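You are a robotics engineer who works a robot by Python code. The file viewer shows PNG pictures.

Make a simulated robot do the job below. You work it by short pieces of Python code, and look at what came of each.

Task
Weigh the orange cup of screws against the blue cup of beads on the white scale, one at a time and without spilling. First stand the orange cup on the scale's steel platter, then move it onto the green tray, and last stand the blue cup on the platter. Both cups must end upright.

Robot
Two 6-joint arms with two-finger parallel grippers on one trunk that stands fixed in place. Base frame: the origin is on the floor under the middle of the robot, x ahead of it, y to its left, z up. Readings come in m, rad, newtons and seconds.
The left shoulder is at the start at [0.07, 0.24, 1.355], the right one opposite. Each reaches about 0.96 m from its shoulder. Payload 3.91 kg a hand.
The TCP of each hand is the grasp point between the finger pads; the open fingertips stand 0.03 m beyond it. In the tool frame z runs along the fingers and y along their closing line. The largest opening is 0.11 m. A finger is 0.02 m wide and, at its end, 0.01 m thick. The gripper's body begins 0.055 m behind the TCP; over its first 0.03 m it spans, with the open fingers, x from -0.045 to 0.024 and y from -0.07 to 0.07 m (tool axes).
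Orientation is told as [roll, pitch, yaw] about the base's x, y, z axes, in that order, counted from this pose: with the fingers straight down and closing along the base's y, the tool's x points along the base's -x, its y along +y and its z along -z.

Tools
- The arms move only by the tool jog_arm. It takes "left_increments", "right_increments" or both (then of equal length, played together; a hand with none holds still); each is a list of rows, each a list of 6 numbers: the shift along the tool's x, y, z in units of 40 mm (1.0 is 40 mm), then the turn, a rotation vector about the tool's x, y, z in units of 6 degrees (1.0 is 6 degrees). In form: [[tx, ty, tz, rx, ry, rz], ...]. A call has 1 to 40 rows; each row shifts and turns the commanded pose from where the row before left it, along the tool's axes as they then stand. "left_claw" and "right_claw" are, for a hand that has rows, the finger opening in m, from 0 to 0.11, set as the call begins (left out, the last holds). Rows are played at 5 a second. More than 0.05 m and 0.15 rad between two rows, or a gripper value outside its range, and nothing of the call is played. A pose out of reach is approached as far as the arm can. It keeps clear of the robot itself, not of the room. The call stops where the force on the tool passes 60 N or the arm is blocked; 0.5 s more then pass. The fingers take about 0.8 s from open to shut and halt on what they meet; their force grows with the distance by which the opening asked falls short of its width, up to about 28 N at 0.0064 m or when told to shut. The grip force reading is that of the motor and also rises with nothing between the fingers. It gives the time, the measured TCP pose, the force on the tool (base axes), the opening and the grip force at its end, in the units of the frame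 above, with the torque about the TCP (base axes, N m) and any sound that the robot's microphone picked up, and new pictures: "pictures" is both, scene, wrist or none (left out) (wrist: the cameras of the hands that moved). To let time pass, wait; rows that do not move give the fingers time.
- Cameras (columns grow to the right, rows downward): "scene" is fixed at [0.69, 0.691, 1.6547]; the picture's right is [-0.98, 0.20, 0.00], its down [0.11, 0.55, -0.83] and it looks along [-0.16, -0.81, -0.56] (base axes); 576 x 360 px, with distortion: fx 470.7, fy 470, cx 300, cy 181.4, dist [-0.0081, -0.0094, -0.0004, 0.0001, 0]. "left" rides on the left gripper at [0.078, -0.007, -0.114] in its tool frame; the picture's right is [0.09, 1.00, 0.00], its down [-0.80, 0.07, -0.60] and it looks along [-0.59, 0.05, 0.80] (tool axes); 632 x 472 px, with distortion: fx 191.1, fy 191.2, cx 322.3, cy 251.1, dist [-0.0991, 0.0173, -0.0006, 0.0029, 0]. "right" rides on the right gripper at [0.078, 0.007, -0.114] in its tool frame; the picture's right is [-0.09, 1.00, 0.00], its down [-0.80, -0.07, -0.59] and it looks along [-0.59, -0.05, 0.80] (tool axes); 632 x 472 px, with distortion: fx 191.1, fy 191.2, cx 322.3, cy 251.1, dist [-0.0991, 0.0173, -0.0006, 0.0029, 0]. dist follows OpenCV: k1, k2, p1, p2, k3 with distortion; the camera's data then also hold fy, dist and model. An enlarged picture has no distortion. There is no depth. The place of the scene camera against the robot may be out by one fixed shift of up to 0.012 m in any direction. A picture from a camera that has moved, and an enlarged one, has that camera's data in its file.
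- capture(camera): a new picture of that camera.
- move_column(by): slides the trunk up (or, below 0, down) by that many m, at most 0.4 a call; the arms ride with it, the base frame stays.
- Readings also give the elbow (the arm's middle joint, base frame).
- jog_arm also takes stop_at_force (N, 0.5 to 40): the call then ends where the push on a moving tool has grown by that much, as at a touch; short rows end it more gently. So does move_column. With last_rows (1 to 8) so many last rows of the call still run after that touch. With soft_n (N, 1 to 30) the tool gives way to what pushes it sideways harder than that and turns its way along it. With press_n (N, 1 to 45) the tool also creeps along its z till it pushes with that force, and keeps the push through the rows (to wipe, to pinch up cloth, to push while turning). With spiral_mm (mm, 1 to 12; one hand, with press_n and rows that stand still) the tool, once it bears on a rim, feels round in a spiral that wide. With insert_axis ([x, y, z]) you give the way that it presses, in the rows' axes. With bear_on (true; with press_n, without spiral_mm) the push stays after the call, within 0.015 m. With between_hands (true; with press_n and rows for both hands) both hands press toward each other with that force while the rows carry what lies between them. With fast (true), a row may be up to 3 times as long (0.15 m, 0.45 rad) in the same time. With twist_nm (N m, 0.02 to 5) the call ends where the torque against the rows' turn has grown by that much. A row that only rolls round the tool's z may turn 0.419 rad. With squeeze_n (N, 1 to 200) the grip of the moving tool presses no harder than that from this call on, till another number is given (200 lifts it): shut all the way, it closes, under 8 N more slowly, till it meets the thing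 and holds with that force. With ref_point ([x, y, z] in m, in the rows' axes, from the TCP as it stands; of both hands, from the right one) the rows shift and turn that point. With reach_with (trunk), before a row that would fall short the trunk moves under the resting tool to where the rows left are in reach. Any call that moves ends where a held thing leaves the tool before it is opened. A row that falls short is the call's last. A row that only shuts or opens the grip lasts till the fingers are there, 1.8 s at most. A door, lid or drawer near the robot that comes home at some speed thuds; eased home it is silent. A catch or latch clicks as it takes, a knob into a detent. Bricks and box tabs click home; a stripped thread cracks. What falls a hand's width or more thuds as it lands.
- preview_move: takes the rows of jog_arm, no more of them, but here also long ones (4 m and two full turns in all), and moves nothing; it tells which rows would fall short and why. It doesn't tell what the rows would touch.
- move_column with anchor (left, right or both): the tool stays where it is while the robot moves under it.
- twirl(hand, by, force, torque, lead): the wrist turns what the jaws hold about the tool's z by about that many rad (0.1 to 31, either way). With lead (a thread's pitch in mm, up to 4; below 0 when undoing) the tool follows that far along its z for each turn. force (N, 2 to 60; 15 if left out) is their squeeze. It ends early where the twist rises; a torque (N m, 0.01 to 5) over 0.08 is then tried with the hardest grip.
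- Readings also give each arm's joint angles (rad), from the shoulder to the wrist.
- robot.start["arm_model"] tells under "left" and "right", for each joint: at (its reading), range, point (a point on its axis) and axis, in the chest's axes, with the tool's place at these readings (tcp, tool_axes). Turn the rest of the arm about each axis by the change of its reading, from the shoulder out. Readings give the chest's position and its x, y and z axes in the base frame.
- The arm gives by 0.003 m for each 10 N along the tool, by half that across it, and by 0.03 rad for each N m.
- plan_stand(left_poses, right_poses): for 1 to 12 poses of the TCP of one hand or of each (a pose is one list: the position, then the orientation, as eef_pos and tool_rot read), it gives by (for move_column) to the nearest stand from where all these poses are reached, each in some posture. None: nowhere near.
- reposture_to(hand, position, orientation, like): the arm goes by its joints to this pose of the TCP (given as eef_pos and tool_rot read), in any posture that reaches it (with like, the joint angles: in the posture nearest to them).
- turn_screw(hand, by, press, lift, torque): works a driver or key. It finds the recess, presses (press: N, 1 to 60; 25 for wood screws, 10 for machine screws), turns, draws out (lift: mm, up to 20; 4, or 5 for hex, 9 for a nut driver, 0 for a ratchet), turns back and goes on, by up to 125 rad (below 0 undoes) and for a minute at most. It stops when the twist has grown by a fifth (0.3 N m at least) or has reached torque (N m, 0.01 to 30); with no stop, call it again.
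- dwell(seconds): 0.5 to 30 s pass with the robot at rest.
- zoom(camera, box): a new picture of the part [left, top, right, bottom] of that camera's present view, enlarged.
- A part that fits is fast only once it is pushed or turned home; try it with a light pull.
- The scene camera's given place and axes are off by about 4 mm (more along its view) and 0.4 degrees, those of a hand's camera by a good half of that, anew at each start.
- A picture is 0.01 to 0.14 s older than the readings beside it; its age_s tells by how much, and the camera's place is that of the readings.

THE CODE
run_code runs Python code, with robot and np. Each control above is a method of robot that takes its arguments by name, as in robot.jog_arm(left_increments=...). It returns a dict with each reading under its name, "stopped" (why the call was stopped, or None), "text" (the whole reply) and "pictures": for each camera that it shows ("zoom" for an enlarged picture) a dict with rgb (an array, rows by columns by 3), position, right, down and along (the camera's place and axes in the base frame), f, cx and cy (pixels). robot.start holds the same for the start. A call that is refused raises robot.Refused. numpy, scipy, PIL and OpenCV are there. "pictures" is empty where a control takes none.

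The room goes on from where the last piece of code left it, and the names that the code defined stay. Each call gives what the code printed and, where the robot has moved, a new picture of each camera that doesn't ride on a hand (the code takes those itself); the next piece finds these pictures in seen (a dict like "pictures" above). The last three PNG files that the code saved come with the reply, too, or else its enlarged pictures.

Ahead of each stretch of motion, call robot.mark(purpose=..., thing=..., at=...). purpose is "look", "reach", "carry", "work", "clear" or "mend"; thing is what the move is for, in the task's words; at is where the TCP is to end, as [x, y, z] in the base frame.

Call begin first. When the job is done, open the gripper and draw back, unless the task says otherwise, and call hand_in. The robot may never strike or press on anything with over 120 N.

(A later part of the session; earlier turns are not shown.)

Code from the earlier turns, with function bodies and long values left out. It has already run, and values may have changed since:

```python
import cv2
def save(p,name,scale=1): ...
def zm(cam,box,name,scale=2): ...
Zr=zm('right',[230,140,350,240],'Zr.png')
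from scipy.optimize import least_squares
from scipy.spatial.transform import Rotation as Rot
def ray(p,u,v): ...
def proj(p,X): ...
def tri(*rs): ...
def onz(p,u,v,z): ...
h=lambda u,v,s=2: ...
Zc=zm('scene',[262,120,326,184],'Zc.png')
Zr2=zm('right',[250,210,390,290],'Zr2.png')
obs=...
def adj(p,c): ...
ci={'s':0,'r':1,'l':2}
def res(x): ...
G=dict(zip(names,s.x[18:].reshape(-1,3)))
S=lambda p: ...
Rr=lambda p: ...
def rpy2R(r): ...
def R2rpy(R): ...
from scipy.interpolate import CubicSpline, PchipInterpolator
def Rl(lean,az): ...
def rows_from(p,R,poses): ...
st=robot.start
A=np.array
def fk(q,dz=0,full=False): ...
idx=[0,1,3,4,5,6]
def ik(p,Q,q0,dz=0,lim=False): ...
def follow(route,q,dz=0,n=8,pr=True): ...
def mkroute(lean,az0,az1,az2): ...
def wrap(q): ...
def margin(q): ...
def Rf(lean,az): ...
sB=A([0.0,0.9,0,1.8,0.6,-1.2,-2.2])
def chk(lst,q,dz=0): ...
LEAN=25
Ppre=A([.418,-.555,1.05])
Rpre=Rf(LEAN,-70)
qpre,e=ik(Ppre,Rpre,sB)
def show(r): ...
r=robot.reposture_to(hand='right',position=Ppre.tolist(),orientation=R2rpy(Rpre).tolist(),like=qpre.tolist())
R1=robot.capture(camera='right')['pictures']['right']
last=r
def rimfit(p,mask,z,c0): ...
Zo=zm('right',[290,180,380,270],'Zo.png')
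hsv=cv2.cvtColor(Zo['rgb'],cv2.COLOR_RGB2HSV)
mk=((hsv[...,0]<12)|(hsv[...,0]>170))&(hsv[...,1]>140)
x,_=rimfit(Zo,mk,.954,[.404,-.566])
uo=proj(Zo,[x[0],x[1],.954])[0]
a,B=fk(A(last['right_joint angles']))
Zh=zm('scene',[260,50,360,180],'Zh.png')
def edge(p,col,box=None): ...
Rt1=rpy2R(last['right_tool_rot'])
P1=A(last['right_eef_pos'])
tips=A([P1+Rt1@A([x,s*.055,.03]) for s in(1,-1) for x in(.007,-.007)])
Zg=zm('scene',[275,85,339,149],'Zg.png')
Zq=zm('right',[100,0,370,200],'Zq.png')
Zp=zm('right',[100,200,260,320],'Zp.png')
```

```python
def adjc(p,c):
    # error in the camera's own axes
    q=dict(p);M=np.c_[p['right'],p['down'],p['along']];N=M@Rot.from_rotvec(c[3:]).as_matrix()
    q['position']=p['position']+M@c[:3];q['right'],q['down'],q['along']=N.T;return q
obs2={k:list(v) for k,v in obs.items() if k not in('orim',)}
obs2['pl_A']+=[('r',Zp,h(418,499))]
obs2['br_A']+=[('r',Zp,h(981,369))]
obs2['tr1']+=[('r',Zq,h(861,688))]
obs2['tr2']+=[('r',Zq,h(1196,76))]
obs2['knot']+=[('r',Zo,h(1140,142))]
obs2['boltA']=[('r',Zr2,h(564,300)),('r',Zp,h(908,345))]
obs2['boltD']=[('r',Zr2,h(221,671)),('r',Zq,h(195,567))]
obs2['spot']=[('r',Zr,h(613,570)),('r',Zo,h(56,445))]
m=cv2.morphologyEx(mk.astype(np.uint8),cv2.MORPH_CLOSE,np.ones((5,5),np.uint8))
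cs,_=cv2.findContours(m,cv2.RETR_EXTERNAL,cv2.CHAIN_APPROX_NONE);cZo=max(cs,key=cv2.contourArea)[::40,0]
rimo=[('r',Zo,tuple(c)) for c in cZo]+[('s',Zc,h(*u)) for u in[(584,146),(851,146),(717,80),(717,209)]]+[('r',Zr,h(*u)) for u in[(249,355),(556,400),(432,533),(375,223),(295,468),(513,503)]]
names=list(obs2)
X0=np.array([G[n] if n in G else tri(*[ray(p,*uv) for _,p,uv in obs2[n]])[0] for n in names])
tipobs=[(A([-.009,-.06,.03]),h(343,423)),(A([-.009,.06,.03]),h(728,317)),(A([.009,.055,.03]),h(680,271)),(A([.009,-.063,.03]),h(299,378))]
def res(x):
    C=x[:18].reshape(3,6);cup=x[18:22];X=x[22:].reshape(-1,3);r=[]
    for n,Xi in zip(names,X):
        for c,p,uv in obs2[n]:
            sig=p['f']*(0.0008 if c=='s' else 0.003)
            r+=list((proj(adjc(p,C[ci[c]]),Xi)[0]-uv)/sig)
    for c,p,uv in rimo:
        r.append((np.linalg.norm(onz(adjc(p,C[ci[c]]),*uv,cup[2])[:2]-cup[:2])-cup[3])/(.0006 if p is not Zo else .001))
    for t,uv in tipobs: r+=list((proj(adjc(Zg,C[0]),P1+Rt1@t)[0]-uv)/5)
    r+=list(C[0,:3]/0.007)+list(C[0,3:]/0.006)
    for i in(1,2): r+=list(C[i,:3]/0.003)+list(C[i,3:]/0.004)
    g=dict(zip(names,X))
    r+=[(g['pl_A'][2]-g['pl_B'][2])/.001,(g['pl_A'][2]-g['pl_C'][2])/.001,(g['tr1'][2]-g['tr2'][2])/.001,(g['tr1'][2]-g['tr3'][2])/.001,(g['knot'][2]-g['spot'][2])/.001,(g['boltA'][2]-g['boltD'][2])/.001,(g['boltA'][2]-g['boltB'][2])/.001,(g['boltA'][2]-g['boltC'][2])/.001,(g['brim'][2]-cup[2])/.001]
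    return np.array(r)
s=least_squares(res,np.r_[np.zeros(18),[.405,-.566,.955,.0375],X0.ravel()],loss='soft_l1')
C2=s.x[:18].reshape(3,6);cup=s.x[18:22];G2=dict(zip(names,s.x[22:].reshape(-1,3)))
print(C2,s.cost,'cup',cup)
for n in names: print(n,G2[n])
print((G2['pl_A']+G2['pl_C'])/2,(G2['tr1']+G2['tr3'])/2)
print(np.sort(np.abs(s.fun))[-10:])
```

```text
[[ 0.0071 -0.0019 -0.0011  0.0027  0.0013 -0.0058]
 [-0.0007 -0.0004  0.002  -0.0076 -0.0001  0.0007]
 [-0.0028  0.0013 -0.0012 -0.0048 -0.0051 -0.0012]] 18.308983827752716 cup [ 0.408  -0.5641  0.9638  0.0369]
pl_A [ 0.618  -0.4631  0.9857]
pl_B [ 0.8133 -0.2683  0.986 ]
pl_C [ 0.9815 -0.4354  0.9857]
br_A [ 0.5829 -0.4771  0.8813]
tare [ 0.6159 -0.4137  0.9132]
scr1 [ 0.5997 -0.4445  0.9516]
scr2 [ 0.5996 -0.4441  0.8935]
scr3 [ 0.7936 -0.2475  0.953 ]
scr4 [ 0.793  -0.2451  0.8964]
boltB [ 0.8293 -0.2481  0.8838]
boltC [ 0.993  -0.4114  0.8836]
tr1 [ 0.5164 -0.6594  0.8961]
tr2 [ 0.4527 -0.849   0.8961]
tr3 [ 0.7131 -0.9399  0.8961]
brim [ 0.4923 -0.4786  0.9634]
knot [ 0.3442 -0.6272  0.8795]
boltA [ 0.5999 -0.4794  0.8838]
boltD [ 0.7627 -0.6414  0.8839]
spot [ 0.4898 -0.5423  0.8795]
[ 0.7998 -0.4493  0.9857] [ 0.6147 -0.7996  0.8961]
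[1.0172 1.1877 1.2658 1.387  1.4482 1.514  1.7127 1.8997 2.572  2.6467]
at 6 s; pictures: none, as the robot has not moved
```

```python
def cur(r): return A(r['right_eef_pos']),rpy2R(r['right_tool_rot'])
def path(p,R,wps,vmax=.2,acc=.45,wmax=.6,endpad=0):
    """smooth spline through (pos,rot) waypoints, sampled at 5 Hz with eased speed"""
    Ps=A([p]+[A(w[0],float) for w in wps]);Rs=Rot.from_matrix([R]+[w[1] for w in wps])
    d=np.r_[0,np.cumsum(np.maximum(np.linalg.norm(np.diff(Ps,axis=0),axis=1),1e-4))]
    sp=PchipInterpolator(d,Ps) if len(Ps)>2 else (lambda s:Ps[0]+np.multiply.outer(s/d[-1],Ps[1]-Ps[0]))
    rv=(Rs*Rs[0].inv()).as_rotvec();sr=PchipInterpolator(d,rv)
    ss=np.linspace(0,d[-1],400);X=sp(ss);W=sr(ss)
    ds=np.linalg.norm(np.diff(X,axis=0),axis=1);dw=np.linalg.norm(np.diff(W,axis=0),axis=1)
    ds=np.maximum(ds,dw*vmax/wmax)
    T=np.diff(X,axis=0);T/=np.maximum(np.linalg.norm(T,axis=1,keepdims=True),1e-12)
    kap=np.r_[0,np.linalg.norm(np.diff(T,axis=0),axis=1)/np.maximum(ds[1:],1e-9),0]
    v=np.minimum(vmax,np.sqrt(1.6*acc/np.maximum(kap,1e-6)));v[0]=v[-1]=0
    for i in range(1,400): v[i]=min(v[i],np.sqrt(v[i-1]**2+2*acc*ds[i-1]))
    for i in range(398,-1,-1): v[i]=min(v[i],np.sqrt(v[i+1]**2+2*acc*.7*ds[i]))
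    t=np.r_[0,np.cumsum(2*ds/(v[1:]+v[:-1]))];n=int(np.ceil(t[-1]/.2))
    sk=np.interp(np.linspace(0,t[-1],n+1)[1:],t,ss)
    return [(sp(A(s)),Rot.from_rotvec(sr(s)).as_matrix()@R) for s in sk]
def dirv(az): return A([np.cos(np.radians(az)),np.sin(np.radians(az)),0])
for t,pp,uv in((A([.01,.055,.03]),Zo,h(1220,277)),(A([-.01,.055,.03]),Zo,h(1192,492)),(A([.01,-.055,.03]),Zp,h(1240,186))):
    for cam in(pp,adjc(pp,C2[1])):
        o,d=ray(cam,*uv);o=Rt1.T@(o-P1);d=Rt1.T@d;print(t,o+d*(.03-o[2])/d[2])
OC=A([.4077,-.5645,.939]);AZO=-73
Pg=OC+.005*dirv(AZO)
p,R=cur(last)
down=path(p,R,[(OC+A([0,0,.058])-.012*dirv(AZO),Rf(LEAN,AZO)),(Pg,Rf(LEAN,AZO))],vmax=.12,acc=.3)
AZP=-38
PL=A([.797,-.449,.939+.107])+.005*dirv(AZP)
carryw=[(Pg+A([.008,.004,.06]),Rf(LEAN,AZO)),(A([.45,-.556,1.062]),Rf(LEAN,-68)),(A([.55,-.525,1.085]),Rf(LEAN,-55)),(PL+A([-.05,-.012,.034]),Rf(LEAN,AZP-2)),(PL+A([0,0,.009]),Rf(LEAN,AZP))]
carry=path(Pg,Rf(LEAN,AZO),carryw,vmax=.18,acc=.35)
print(len(down),len(carry));print(A([c[0] for c in down+carry]))
print(robot.preview_move(right_increments=rows_from(p,R,down+carry))['text'])
```

```text
[0.01  0.055 0.03 ] [0.0118 0.0583 0.03  ]
[0.01  0.055 0.03 ] [0.0105 0.0569 0.03  ]
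[-0.01   0.055  0.03 ] [-0.0072  0.0584  0.03  ]
[-0.01   0.055  0.03 ] [-0.0084  0.0571  0.03  ]
[ 0.01  -0.055  0.03 ] [ 0.0111 -0.0538  0.03  ]
[ 0.01  -0.055  0.03 ] [ 0.0099 -0.0541  0.03  ]
8 18
[[ 0.4168 -0.5541  1.045 ]
 [ 0.4112 -0.5534  1.0313]
 [ 0.4054 -0.553   1.0105]
 [ 0.4042 -0.5535  0.9888]
 [ 0.4048 -0.5581  0.9677]
 [ 0.4066 -0.5639  0.9515]
 [ 0.4084 -0.5679  0.9421]
 [ 0.4092 -0.5693  0.939 ]
 [ 0.4093 -0.569   0.9458]
 [ 0.4111 -0.5679  0.9661]
 [ 0.4171 -0.5653  0.9985]
 [ 0.4283 -0.5619  1.032 ]
 [ 0.444  -0.5577  1.0571]
 [ 0.4661 -0.5512  1.0696]
 [ 0.4985 -0.5411  1.079 ]
 [ 0.532  -0.5306  1.0842]
 [ 0.5659 -0.5201  1.085 ]
 [ 0.5998 -0.5094  1.0848]
 [ 0.6337 -0.4987  1.0843]
 [ 0.6676 -0.4881  1.0835]
 [ 0.7016 -0.4779  1.0824]
 [ 0.7356 -0.4682  1.0809]
 [ 0.7649 -0.4605  1.0766]
 [ 0.7852 -0.4557  1.0653]
 [ 0.797  -0.453   1.0575]
 [ 0.8009 -0.4521  1.055 ]]
every row is in reach
at 6 s; pictures: scene
```

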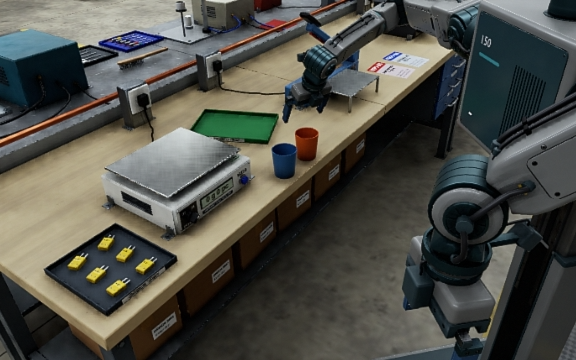

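```python
OC=A([.4087,-.564,.939]);Pg=OC+.005*dirv(AZO)
down=path(p,R,[(OC+A([0,0,.058])-.008*dirv(AZO),Rf(LEAN,AZO)),(Pg,Rf(LEAN,AZO))],vmax=.12,acc=.3)
robot.mark(purpose='reach',thing='orange cup of screws',at=Pg.tolist())
last=robot.jog_arm(right_increments=rows_from(p,R,down),right_claw=0.10,pictures='wrist');show(last);print(Pg,R2rpy(Rf(LEAN,AZO)))
R2=last['pictures']['right'];save(R2,'R2.png',2)
Zg2=zm('scene',[265,100,345,185],'Zg2.png')
```

```text
{'stopped': None, 't': 7.7, 'right_eef_pos': [0.4111, -0.5696, 0.9383], 'right_tool_rot': [-0.01, 0.43, 1.872], 'right_ft_force': [0.3, -0.7, 0.9], 'right_torque': [0.02, 0.02, 0.0], 'right_gripper_width': 0.1, 'right_finger_force': 0.1, 'right_joint angles': [-0.3, 1.054, 0.0, 2.009, 0.538, -1.524, -1.468], 'chest position': [0.0216, -0.0176, 1.3574]}
[]
[ 0.4102 -0.5688  0.939 ] [0.     0.4363 1.8675]
Zg2.png (358, 576, 3) 1981.4 267.0 343.0
at 8 s; pictures: scene, R2.png, Zg2.png
```

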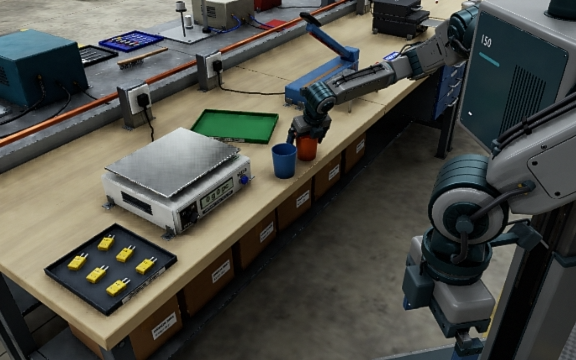

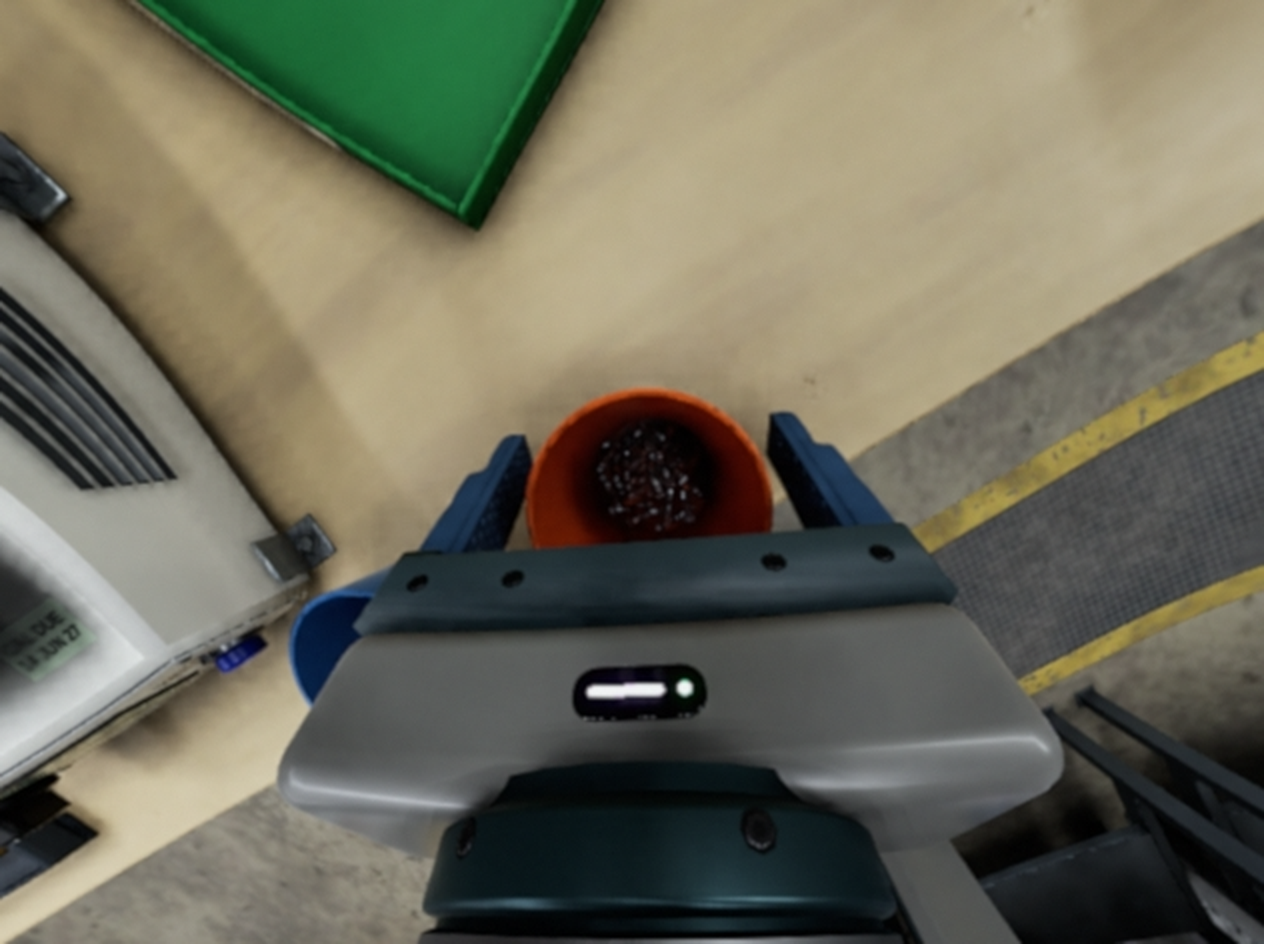

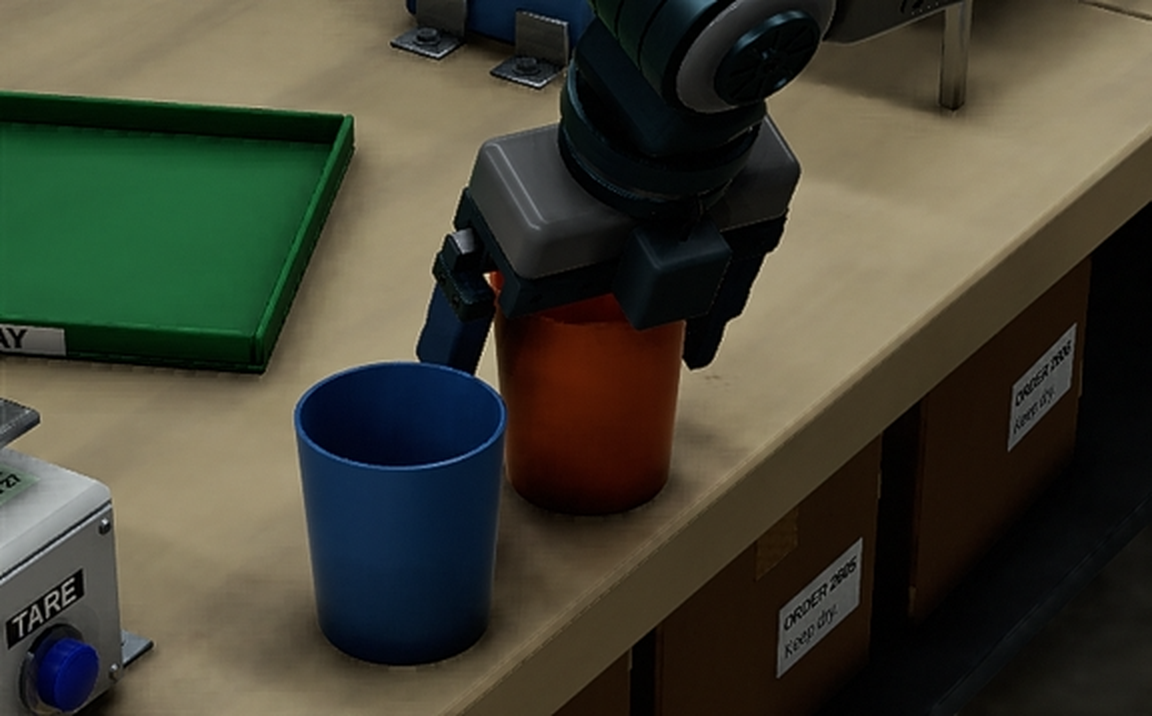

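```python
def cupfit(pic,col,z0,c0,rad=.0371):
    """rim centre (x,y,z) from the visible outline in a hand picture, with known radius"""
    cam=adjc(pic,C2[1]);m=cv2.morphologyEx(edge(pic,col).astype(np.uint8),cv2.MORPH_CLOSE,np.ones((5,5),np.uint8))
    cs,_=cv2.findContours(m,cv2.RETR_EXTERNAL,cv2.CHAIN_APPROX_NONE);c=max(cs,key=cv2.contourArea)[::5,0]
    rs=[ray(cam,*u) for u in c];o=rs[0][0];D=A([d for _,d in rs])
    f=lambda x:np.linalg.norm((o+D*((x[2]-o[2])/D[:,2])[:,None])[:,:2]-x[:2],axis=1)-rad
    s=least_squares(f,[c0[0],c0[1],z0],loss='cauchy',f_scale=.0004);return s.x,np.mean(np.abs(s.fun)<.0005)
Zo2=robot.zoom(camera='right',box=[250,180,400,290])['pictures']['zoom']
print(cupfit(Zo2,'o',.963,OC))
last=robot.jog_arm(right_increments=[[0]*6],right_claw=0.0,squeeze_n=15);show(last)
Zo3=zm('right',[230,170,420,310],'Zo3.png',1);print(cupfit(Zo3,'o',.963,OC))
```

```text
(array([ 0.4073, -0.5642,  0.9619]), np.float64(0.6380597014925373))
{'stopped': None, 't': 9.8, 'right_eef_pos': [0.4106, -0.57, 0.9401], 'right_tool_rot': [-0.011, 0.426, 1.874], 'right_ft_force': [0.5, 1.1, 0.1], 'right_torque': [-0.01, 0.02, 0.01], 'right_gripper_width': 0.0729, 'right_finger_force': 14.0, 'right_joint angles': [-0.304, 1.065, 0.0, 2.007, 0.548, -1.513, -1.464], 'chest position': [0.0216, -0.0177, 1.3574]}
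[]
Zo3.png (472, 632, 3) 609.0 308.4 273.6
(array([ 0.4075, -0.5653,  0.9618]), np.float64(0.6298076923076923))
at 10 s; pictures: scene, Zo3.png
```

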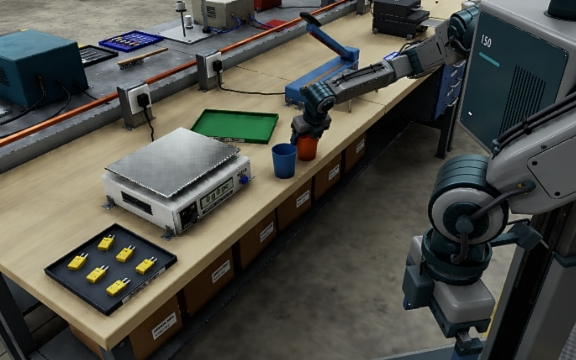

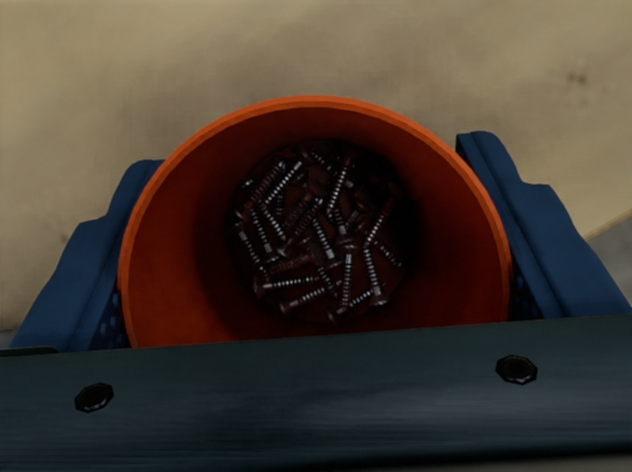

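```python
def yawed(R,deg): return Rot.from_euler('z',deg,degrees=True).as_matrix()@R
p,R=cur(last);Rg=R;zg=p[2]
PL=A([.797,-.449,zg+.107])+.005*dirv(AZP)
carryw=[(p+A([.005,.002,.06]),R),(A([.445,-.558,1.062]),yawed(R,4)),(A([.55,-.525,1.087]),yawed(R,18)),(PL+A([-.05,-.012,.034]),yawed(R,33)),(PL+A([0,0,.010]),yawed(R,35))]
carry=path(p,R,carryw,vmax=.18,acc=.35);rows=rows_from(p,R,carry)
pv=robot.preview_move(right_increments=rows)['text'];print(pv)
assert 'every row' in pv
robot.mark(purpose='carry',thing='orange cup of screws',at=PL.tolist())
last=robot.jog_arm(right_increments=rows,pictures='wrist');show(last)
save(last['pictures']['right'],'R3.png',2)
Zs2=zm('scene',[110,70,270,230],'Zs2.png')
```

```text
every row is in reach
{'stopped': 'stopped in row 11 (right hand): the held thing left the tool; the commanded pose is now the measured one', 't': 12.3, 'right_eef_pos': [0.5676, -0.5197, 1.0857], 'right_tool_rot': [-0.014, 0.426, 2.217], 'right_ft_force': [-0.9, 0.6, 0.1], 'right_torque': [-0.03, -0.06, 0.0], 'right_gripper_width': 0.0443, 'right_finger_force': 0.1, 'right_joint angles': [0.372, 0.712, 0.0, 1.904, 0.401, -1.953, -2.166], 'chest position': [0.0216, -0.0156, 1.3585]}
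[]
Zs2.png (358, 576, 3) 1051.0 534.0 249.4
at 13 s; pictures: scene, R3.png, Zs2.png
```

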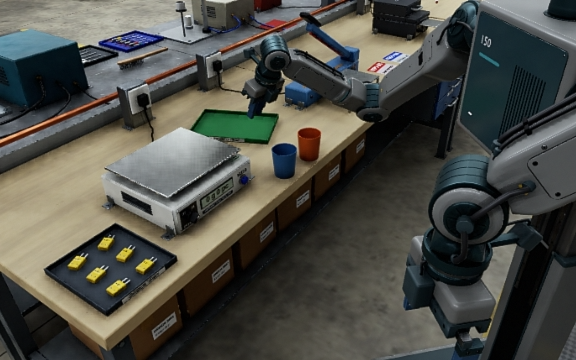

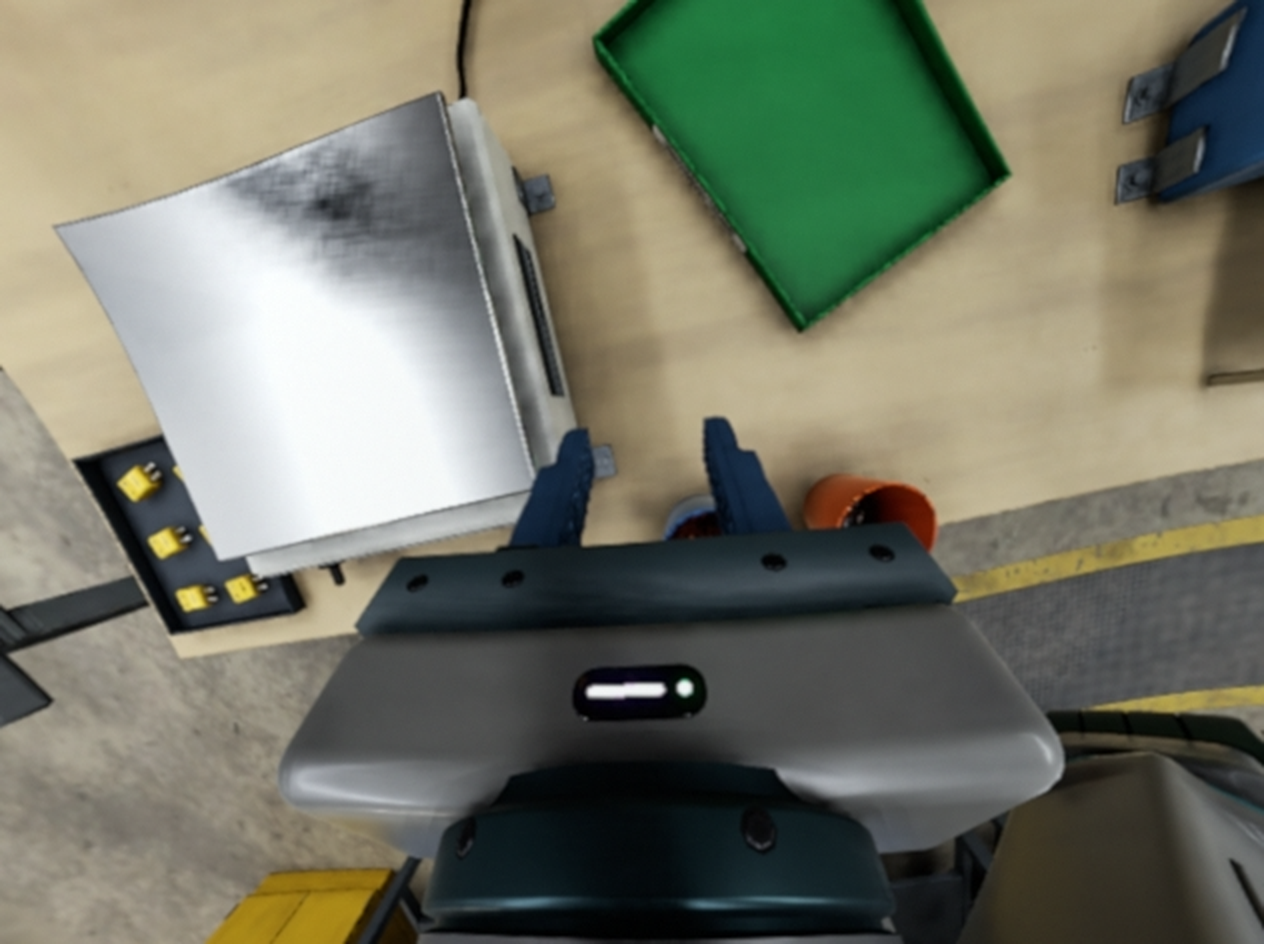

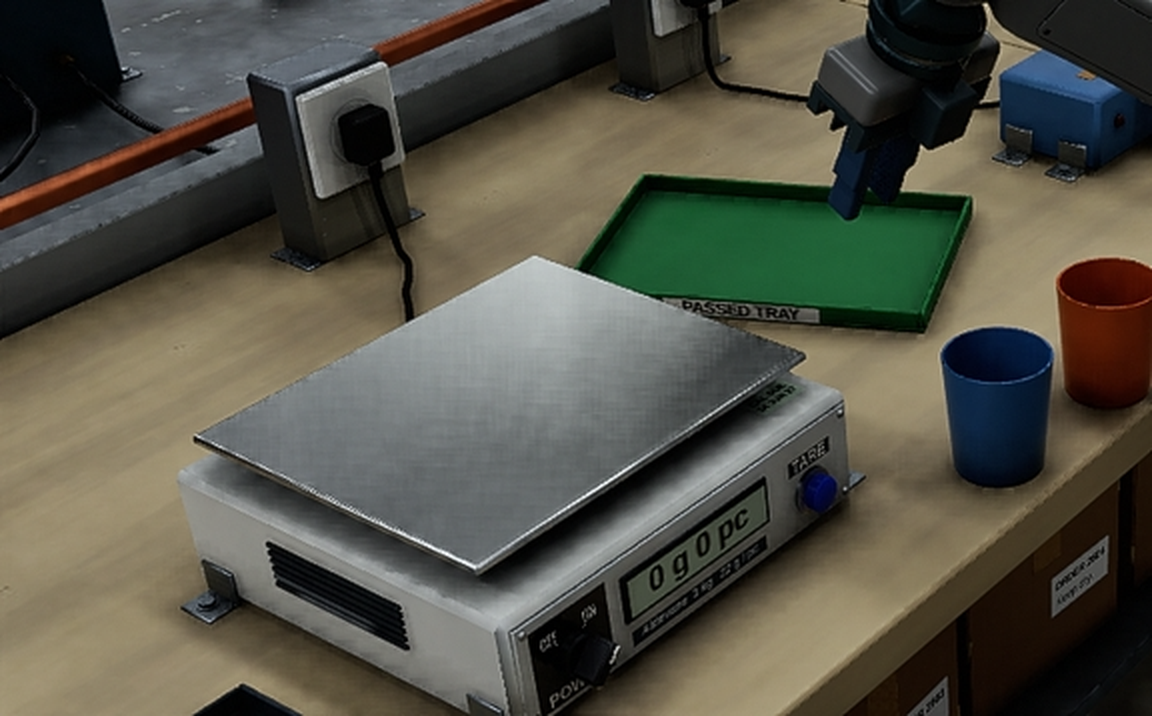

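```python
print(last['text'])
Zc2=zm('scene',[262,120,326,184],'Zc2.png')
Zo4=zm('right',[320,210,490,300],'Zo4.png')
Zw=zm('scene',[230,100,420,260],'Zw.png')
```

```text
t: 12.3
left_eef_pos: [0.4559, 0.3697, 1.1999]
left_tool_rot: [0.007, -0.021, -0.003]
left_ft_force: [0.3, 0.1, -0.3]
left_torque: [0.01, -0.03, -0.03]
left_gripper_width: 0.1101
left_finger_force: 0.0
left_joint angles: [-0.361, 2.405, 0.0, 2.194, 2.065, -0.775, 0.585]
left_elbow: [0.1973, 0.514, 1.6286]
right_eef_pos: [0.5676, -0.5197, 1.0857]
right_tool_rot: [-0.014, 0.426, 2.217]
right_ft_force: [-0.9, 0.6, 0.1]
right_torque: [-0.03, -0.06, 0.0]
right_gripper_width: 0.0443
right_finger_force: 0.1
right_joint angles: [0.372, 0.712, 0.0, 1.904, 0.401, -1.953, -2.166]
right_elbow: [0.2054, -0.505, 1.0745]
right joints allow a turn about the tool's z of: [5.061, -0.698]
trunk travel left (down, up): [-0.848, 0.092]
chest position: [0.0216, -0.0156, 1.3585]
chest axes: [[0.9999, 0.0007, -0.0163], [-0.0005, 0.9999, 0.0122], [0.0163, -0.0122, 0.9998]]
stopped in row 11 (right hand): the held thing left the tool; the commanded pose is now the measured one
Zc2.png (358, 576, 3) 2632.3 321.3 343.7
Zo4.png (472, 632, 3) 659.8 8.2 220.9
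Zw.png (358, 576, 3) 1052.1 232.0 182.1
at 14 s; pictures: Zc2.png, Zo4.png, Zw.png
```

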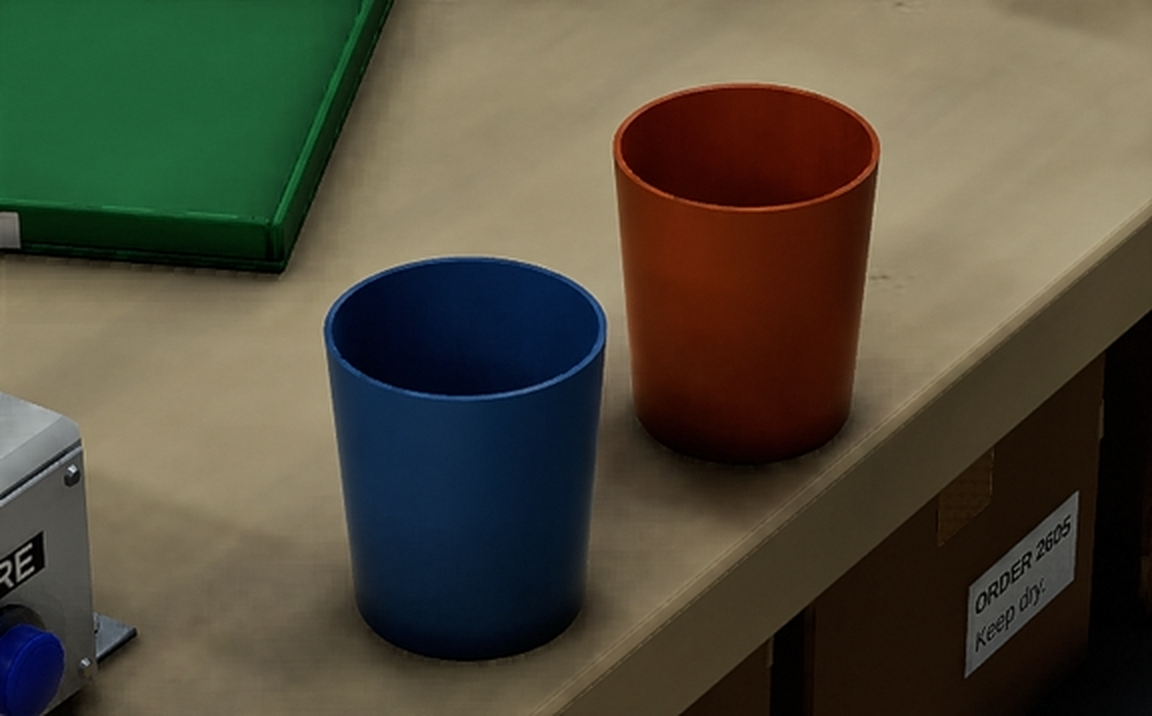

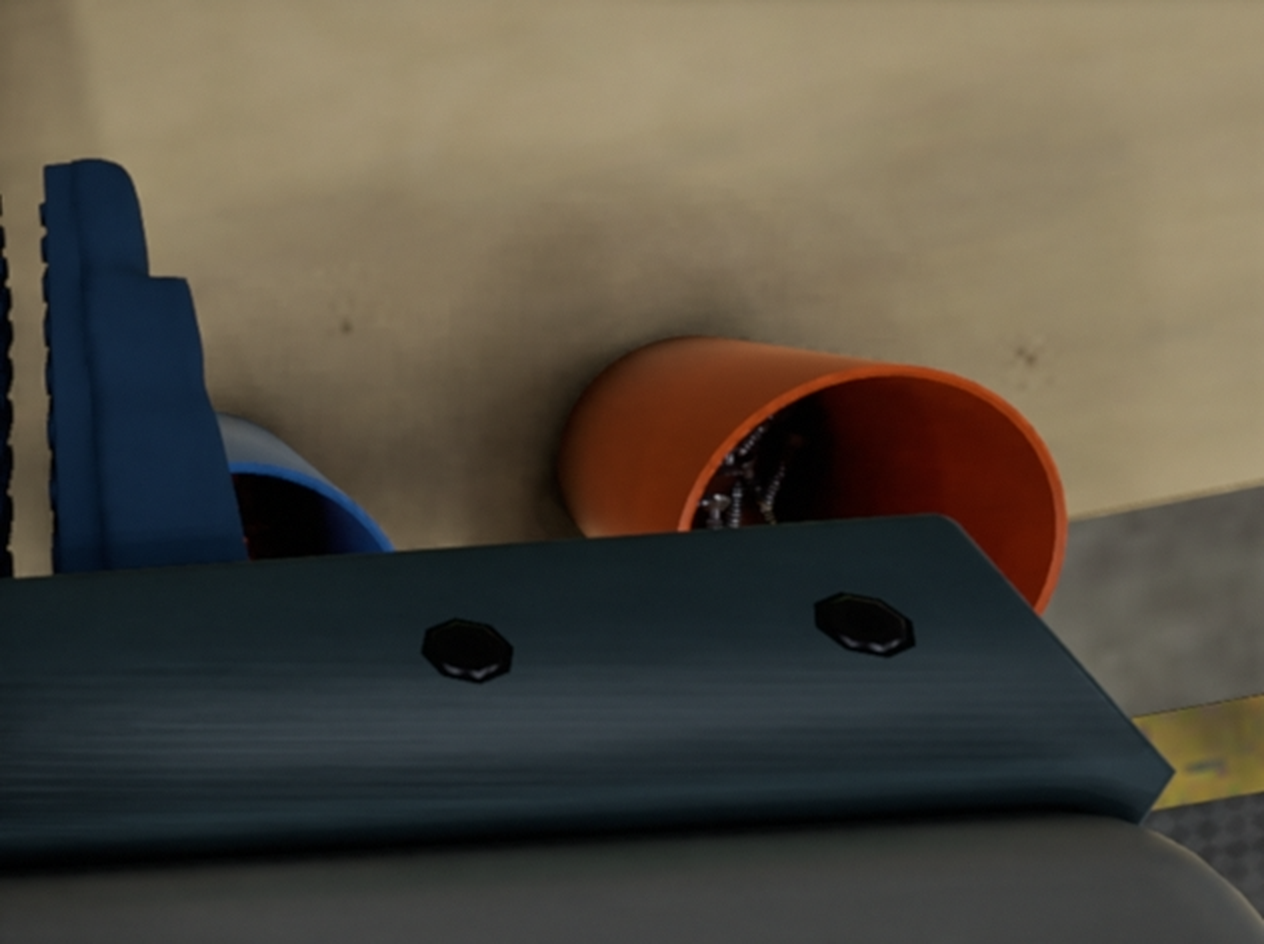

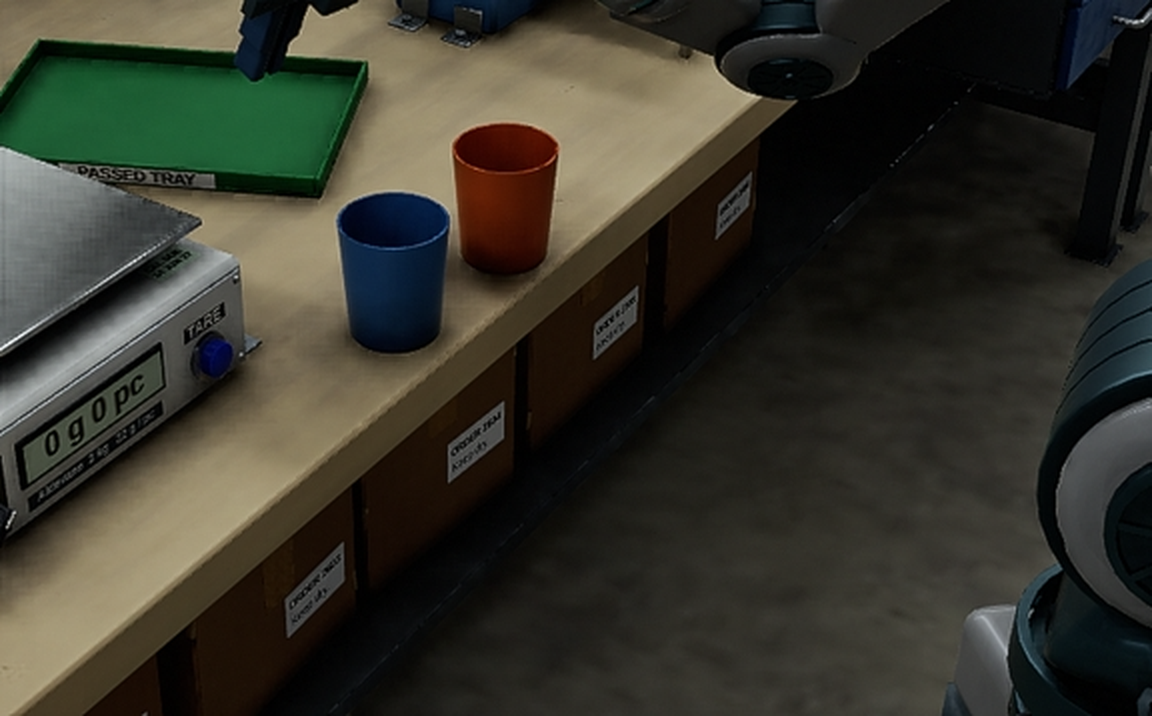

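```python
c=robot.capture(camera='right');print(c['text'])
R4=c['pictures']['right']
cs=adjc(Zc,C2[0])
o_old=onz(cs,*h(717.5,145),.9635);o_new=onz(cs,*h(747,147.5),.9635);print(o_old,o_new,o_new-o_old)
cam=adjc(Zo4,C2[1])
X=A([onz(cam,*h(*u),.9625) for u in[(679,528),(720,453),(790,396),(885,364),(980,388),(1045,455),(1067,540),(1045,608)]])
print(least_squares(lambda x:np.linalg.norm(X[:,:2]-x[:2],axis=1)-.0371,[.4,-.56]).x)
print('knot',onz(cam,*h(1027,353),.8795),'spot',onz(cam,*h(347,326),.8795))
Zf=zm('scene',[240,75,300,125],'Zf.png')
```

```text
taken
[ 0.408  -0.5637  0.9635] [ 0.4004 -0.5608  0.9635] [-0.0077  0.0029  0.    ]
[ 0.3994 -0.5609]
knot [ 0.3455 -0.6279  0.8795] spot [ 0.4909 -0.5424  0.8795]
Zf.png (358, 576, 3) 3366.7 502.6 762.5
at 14 s; pictures: Zf.png
```

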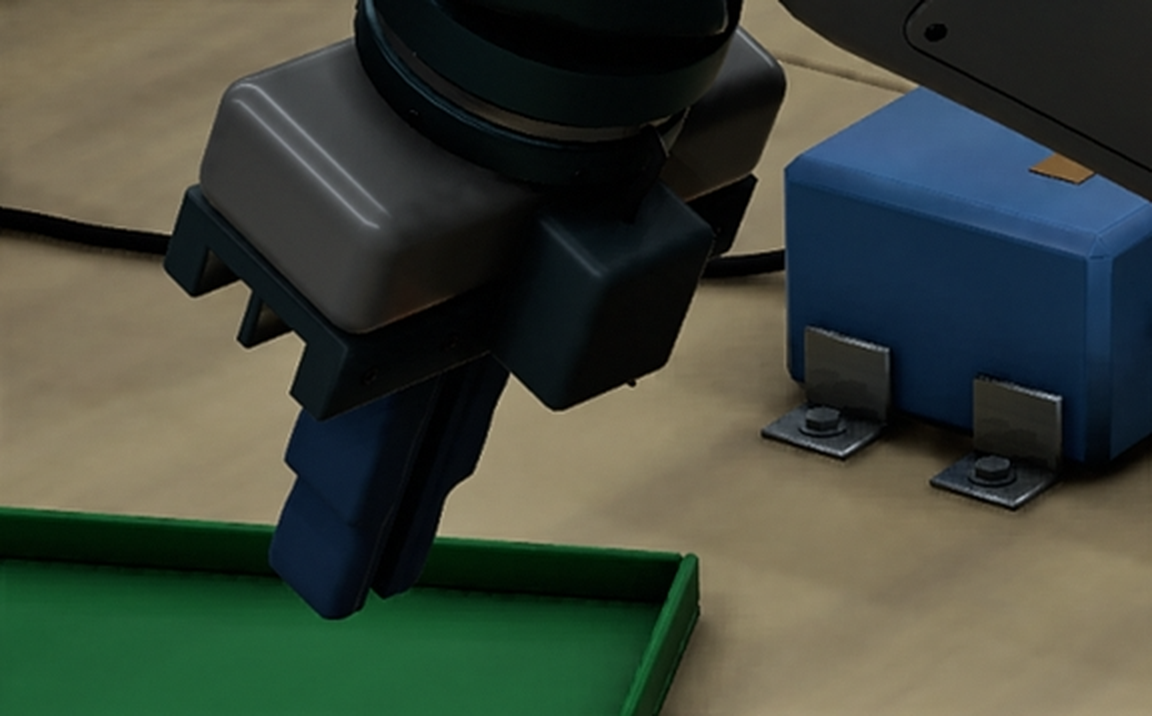

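```python
data=[(st['right_joint angles'],st['right_eef_pos'],st['right_tool_rot']),
([-0.323, 1.477, 0.0, 2.171, 0.869, -1.501, -1.236],[0.4188, -0.5544, 1.0495],[0.015, 0.441, 1.919]),
([-0.3, 1.054, 0.0, 2.009, 0.538, -1.524, -1.468],[0.4111, -0.5696, 0.9383],[-0.01, 0.43, 1.872]),
(last['right_joint angles'],last['right_eef_pos'],last['right_tool_rot'])]
def ferr(dq):
    out=[]
    for q,P,rp in data:
        q=A(q).copy();q[idx]+=dq;a,B=fk(q);out+=list(a-P)+list(.3*Rot.from_matrix(B@rpy2R(rp).T).as_rotvec())
    return A(out)
print(ferr(np.zeros(6)).reshape(-1,6))
s=least_squares(ferr,np.zeros(6));DQ=np.zeros(7);DQ[idx]=s.x;print(DQ,s.fun.reshape(-1,6))
def joints(poses,q,dz=0):
    q=A(q)+DQ;out=[]
    for P,Q in poses:
        q,e=ik(P,Q,q,dz);out.append(np.r_[q-DQ,e])
    return A(out)
OC=A([.400,-.561,.936])
for dz in(0,.05):
  for az in(-73,-82):
    Pg=OC+.005*dirv(az);R=Rf(LEAN,az)
    cw=[(Pg+A([.005,.002,.06]),R),(A([.44,-.556,1.058]),yawed(R,4)),(A([.55,-.525,1.075]),Rf(LEAN,-52)),(PL+A([-.05,-.012,.025]),Rf(LEAN,-40)),(PL+A([0,0,.005]),Rf(LEAN,-38)),(A([.7,-.66,1.07]),Rf(LEAN,-48)),(A([.612,-.8,.94]),Rf(LEAN,-58))]
    J=joints(path(Pg,R,cw),data[2][0],dz);print(dz,az,'min',J.min(0).round(2),'max',J.max(0).round(2))
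```

```text
[[-0.021   0.0166  0.0064 -0.0032 -0.0049 -0.0004]
 [-0.0183  0.0143  0.0122 -0.004  -0.0043 -0.0004]
 [-0.0166  0.0149  0.0116 -0.0033 -0.0042  0.0001]
 [-0.0199  0.0148  0.0129 -0.0037 -0.0046 -0.0004]]
[ 0.0078 -0.0187  0.     -0.0624 -0.0061  0.0444 -0.048 ] [[-0.0092 -0.0022  0.0149 -0.0046 -0.0051 -0.002 ]
 [-0.0062 -0.0029  0.0047 -0.0006 -0.0091 -0.0009]
 [-0.0119  0.0002 -0.0033 -0.002  -0.0031  0.0019]
 [-0.0071  0.0089 -0.0023  0.0005 -0.001   0.0068]]
0 -73 min [-0.27  0.28  0.    0.7  -0.03 -1.92 -2.63  0.  ] max [ 0.91  1.24  0.    2.12  0.77 -1.17 -1.37  0.  ]
0 -82 min [-0.21  0.28  0.    0.7  -0.03 -1.94 -2.63  0.  ] max [ 0.91  1.14  0.    2.09  0.71 -1.17 -1.3   0.  ]
0.05 -73 min [-0.25  0.27  0.    0.47 -0.04 -1.82 -2.68  0.  ] max [ 0.87  1.08  0.    2.06  0.61 -1.   -1.48  0.  ]
0.05 -82 min [-0.21  0.27  0.    0.47 -0.04 -1.85 -2.68  0.  ] max [ 0.87  1.02  0.    2.03  0.57 -1.   -1.39  0.  ]
at 14 s; pictures: none, as the robot has not moved
```

```python
OFF=A([-.0185,.0148,.012]);RO=Rot.from_rotvec([-.012,-.015,0]).as_matrix()
def joints(poses,q,dz=0):
    q=A(q);out=[]
    for P,Q in poses:
        q,e=ik(P+OFF,RO@Q,q,dz);out.append(np.r_[q,e])
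    return A(out)
for q,P,rp in data[1:]: print(joints([(A(P),rpy2R(rp))],q)[0].round(2),q)
for dz in(0,.05):
  for az in(-73,-82):
    Pg=OC+.005*dirv(az);R=Rf(LEAN,az)
    cw=[(Pg+A([.005,.002,.06]),R),(A([.44,-.556,1.058]),yawed(R,4)),(A([.55,-.525,1.075]),Rf(LEAN,-52)),(PL+A([-.05,-.012,.025]),Rf(LEAN,-40)),(PL+A([0,0,.005]),Rf(LEAN,-38)),(A([.7,-.66,1.07]),Rf(LEAN,-48)),(A([.612,-.8,.94]),Rf(LEAN,-58))]
    J=joints(path(Pg,R,cw),data[2][0],dz);print(dz,az,'min',J.min(0).round(2),'max',J.max(0).round(3))
print(joints(carry,data[2][0]).round(2))
```

```text
[-0.33  1.48  0.    2.17  0.87 -1.49 -1.23  0.  ] [-0.323, 1.477, 0.0, 2.171, 0.869, -1.501, -1.236]
[-0.31  1.06  0.    2.01  0.54 -1.52 -1.46  0.  ] [-0.3, 1.054, 0.0, 2.009, 0.538, -1.524, -1.468]
[ 0.37  0.71  0.    1.9   0.4  -1.95 -2.17  0.  ] [0.372, 0.712, 0.0, 1.904, 0.401, -1.953, -2.166]
0 -73 min [-0.37  0.25  0.    0.87 -0.05 -1.92 -2.65  0.  ] max [ 0.854  1.399  0.     2.144  0.835 -1.207 -1.238  0.   ]
0 -82 min [-0.28  0.25  0.    0.87 -0.05 -1.92 -2.65  0.  ] max [ 0.854  1.232  0.     2.121  0.768 -1.207 -1.216  0.   ]
0.05 -73 min [-0.32  0.25  0.    0.73 -0.05 -1.81 -2.63  0.  ] max [ 0.809  1.151  0.     2.086  0.642 -1.085 -1.414  0.   ]
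0.05 -82 min [-0.27  0.25  0.    0.73 -0.05 -1.83 -2.63  0.  ] max [ 0.809  1.066  0.     2.064  0.602 -1.085 -1.336  0.   ]
[[-0.32  1.11  0.    2.03  0.58 -1.51 -1.43  0.  ]
 [-0.33  1.19  0.    2.06  0.64 -1.5  -1.38  0.  ]
 [-0.34  1.32  0.    2.1   0.75 -1.48 -1.3   0.  ]
 [-0.32  1.42  0.    2.12  0.84 -1.48 -1.28  0.  ]
 [-0.18  1.34  0.    2.12  0.84 -1.59 -1.39  0.  ]
 [-0.01  1.16  0.    2.1   0.76 -1.75 -1.59  0.  ]
 [ 0.15  0.98  0.    2.05  0.64 -1.88 -1.81  0.  ]
 [ 0.27  0.84  0.    1.98  0.52 -1.94 -2.    0.  ]
 [ 0.37  0.72  0.    1.91  0.41 -1.96 -2.16  0.  ]
 [ 0.45  0.62  0.    1.83  0.31 -1.95 -2.29  0.  ]
 [ 0.52  0.53  0.    1.74  0.22 -1.93 -2.39  0.  ]
 [ 0.59  0.46  0.    1.64  0.15 -1.89 -2.48  0.  ]
 [ 0.66  0.4   0.    1.53  0.1  -1.84 -2.55  0.  ]
 [ 0.73  0.34  0.    1.41  0.05 -1.78 -2.6   0.  ]
 [ 0.8   0.3   0.    1.29  0.01 -1.71 -2.64  0.  ]
 [ 0.83  0.28  0.    1.2  -0.01 -1.65 -2.65  0.  ]
 [ 0.85  0.26  0.    1.14 -0.02 -1.61 -2.66  0.  ]
 [ 0.86  0.26  0.    1.12 -0.03 -1.59 -2.66  0.  ]]
at 14 s; pictures: none, as the robot has not moved
```

```python
AZO=-82
Pg=OC+.006*dirv(AZO);p,R=cur(last)
back=path(p,R,[(A([.48,-.54,1.07]),Rf(LEAN,-68)),(A([.408,-.551,1.03]),Rf(LEAN,-81)),(OC+A([0,0,.058])-.007*dirv(AZO),Rf(LEAN,AZO)),(Pg,Rf(LEAN,AZO))],vmax=.15,acc=.25)
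print(A([b[0] for b in back]));J=joints(back,last['right_joint angles']);print(J.min(0),J.max(0))
rows=rows_from(p,R,back);pv=robot.preview_move(right_increments=rows)['text'];print(pv);assert 'every row' in pv
robot.mark(purpose='mend',thing='orange cup of screws',at=Pg.tolist())
last=robot.jog_arm(right_increments=rows,right_claw=0.10,squeeze_n=200,pictures='wrist');show(last);print(Pg)
Zo5=zm('right',[230,170,420,310],'Zo5.png');print(cupfit(Zo5,'o',.963,OC))
Zg3=zm('scene',[265,100,345,185],'Zg3.png')
```

```text
[[ 0.5634 -0.5208  1.0856]
 [ 0.5506 -0.5242  1.0848]
 [ 0.5295 -0.5294  1.0819]
 [ 0.5029 -0.5355  1.0762]
 [ 0.4762 -0.5407  1.0689]
 [ 0.45   -0.5446  1.0597]
 [ 0.4255 -0.5479  1.0471]
 [ 0.409  -0.5507  1.0317]
 [ 0.4011 -0.5527  1.0102]
 [ 0.399  -0.5555  0.9837]
 [ 0.3993 -0.5597  0.9626]
 [ 0.3999 -0.5635  0.9478]
 [ 0.4006 -0.5661  0.9389]
 [ 0.4008 -0.5669  0.936 ]]
[-0.2813  0.7185  0.      1.9089  0.4041 -1.9642 -2.1511  0.    ] [ 0.3644  1.2614  0.      2.1586  0.768  -1.6316 -1.1832  0.    ]
every row is in reach
{'stopped': None, 't': 17.4, 'right_eef_pos': [0.4011, -0.5652, 0.9358], 'right_tool_rot': [0.001, 0.433, 1.704], 'right_ft_force': [0.7, 0.5, -0.2], 'right_torque': [-0.03, 0.03, 0.02], 'right_gripper_width': 0.1003, 'right_finger_force': 0.0, 'right_joint angles': [-0.271, 1.0, 0.0, 2.007, 0.506, -1.641, -1.346], 'chest position': [0.0211, -0.0165, 1.3576]}
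[]
[ 0.4008 -0.5669  0.936 ]
Zo5.png (472, 632, 3) 609.0 308.4 273.6
(array([ 0.3998, -0.5618,  0.9627]), np.float64(0.6325581395348837))
Zg3.png (358, 576, 3) 1981.4 267.0 343.0
at 17 s; pictures: scene, Zo5.png, Zg3.png
```

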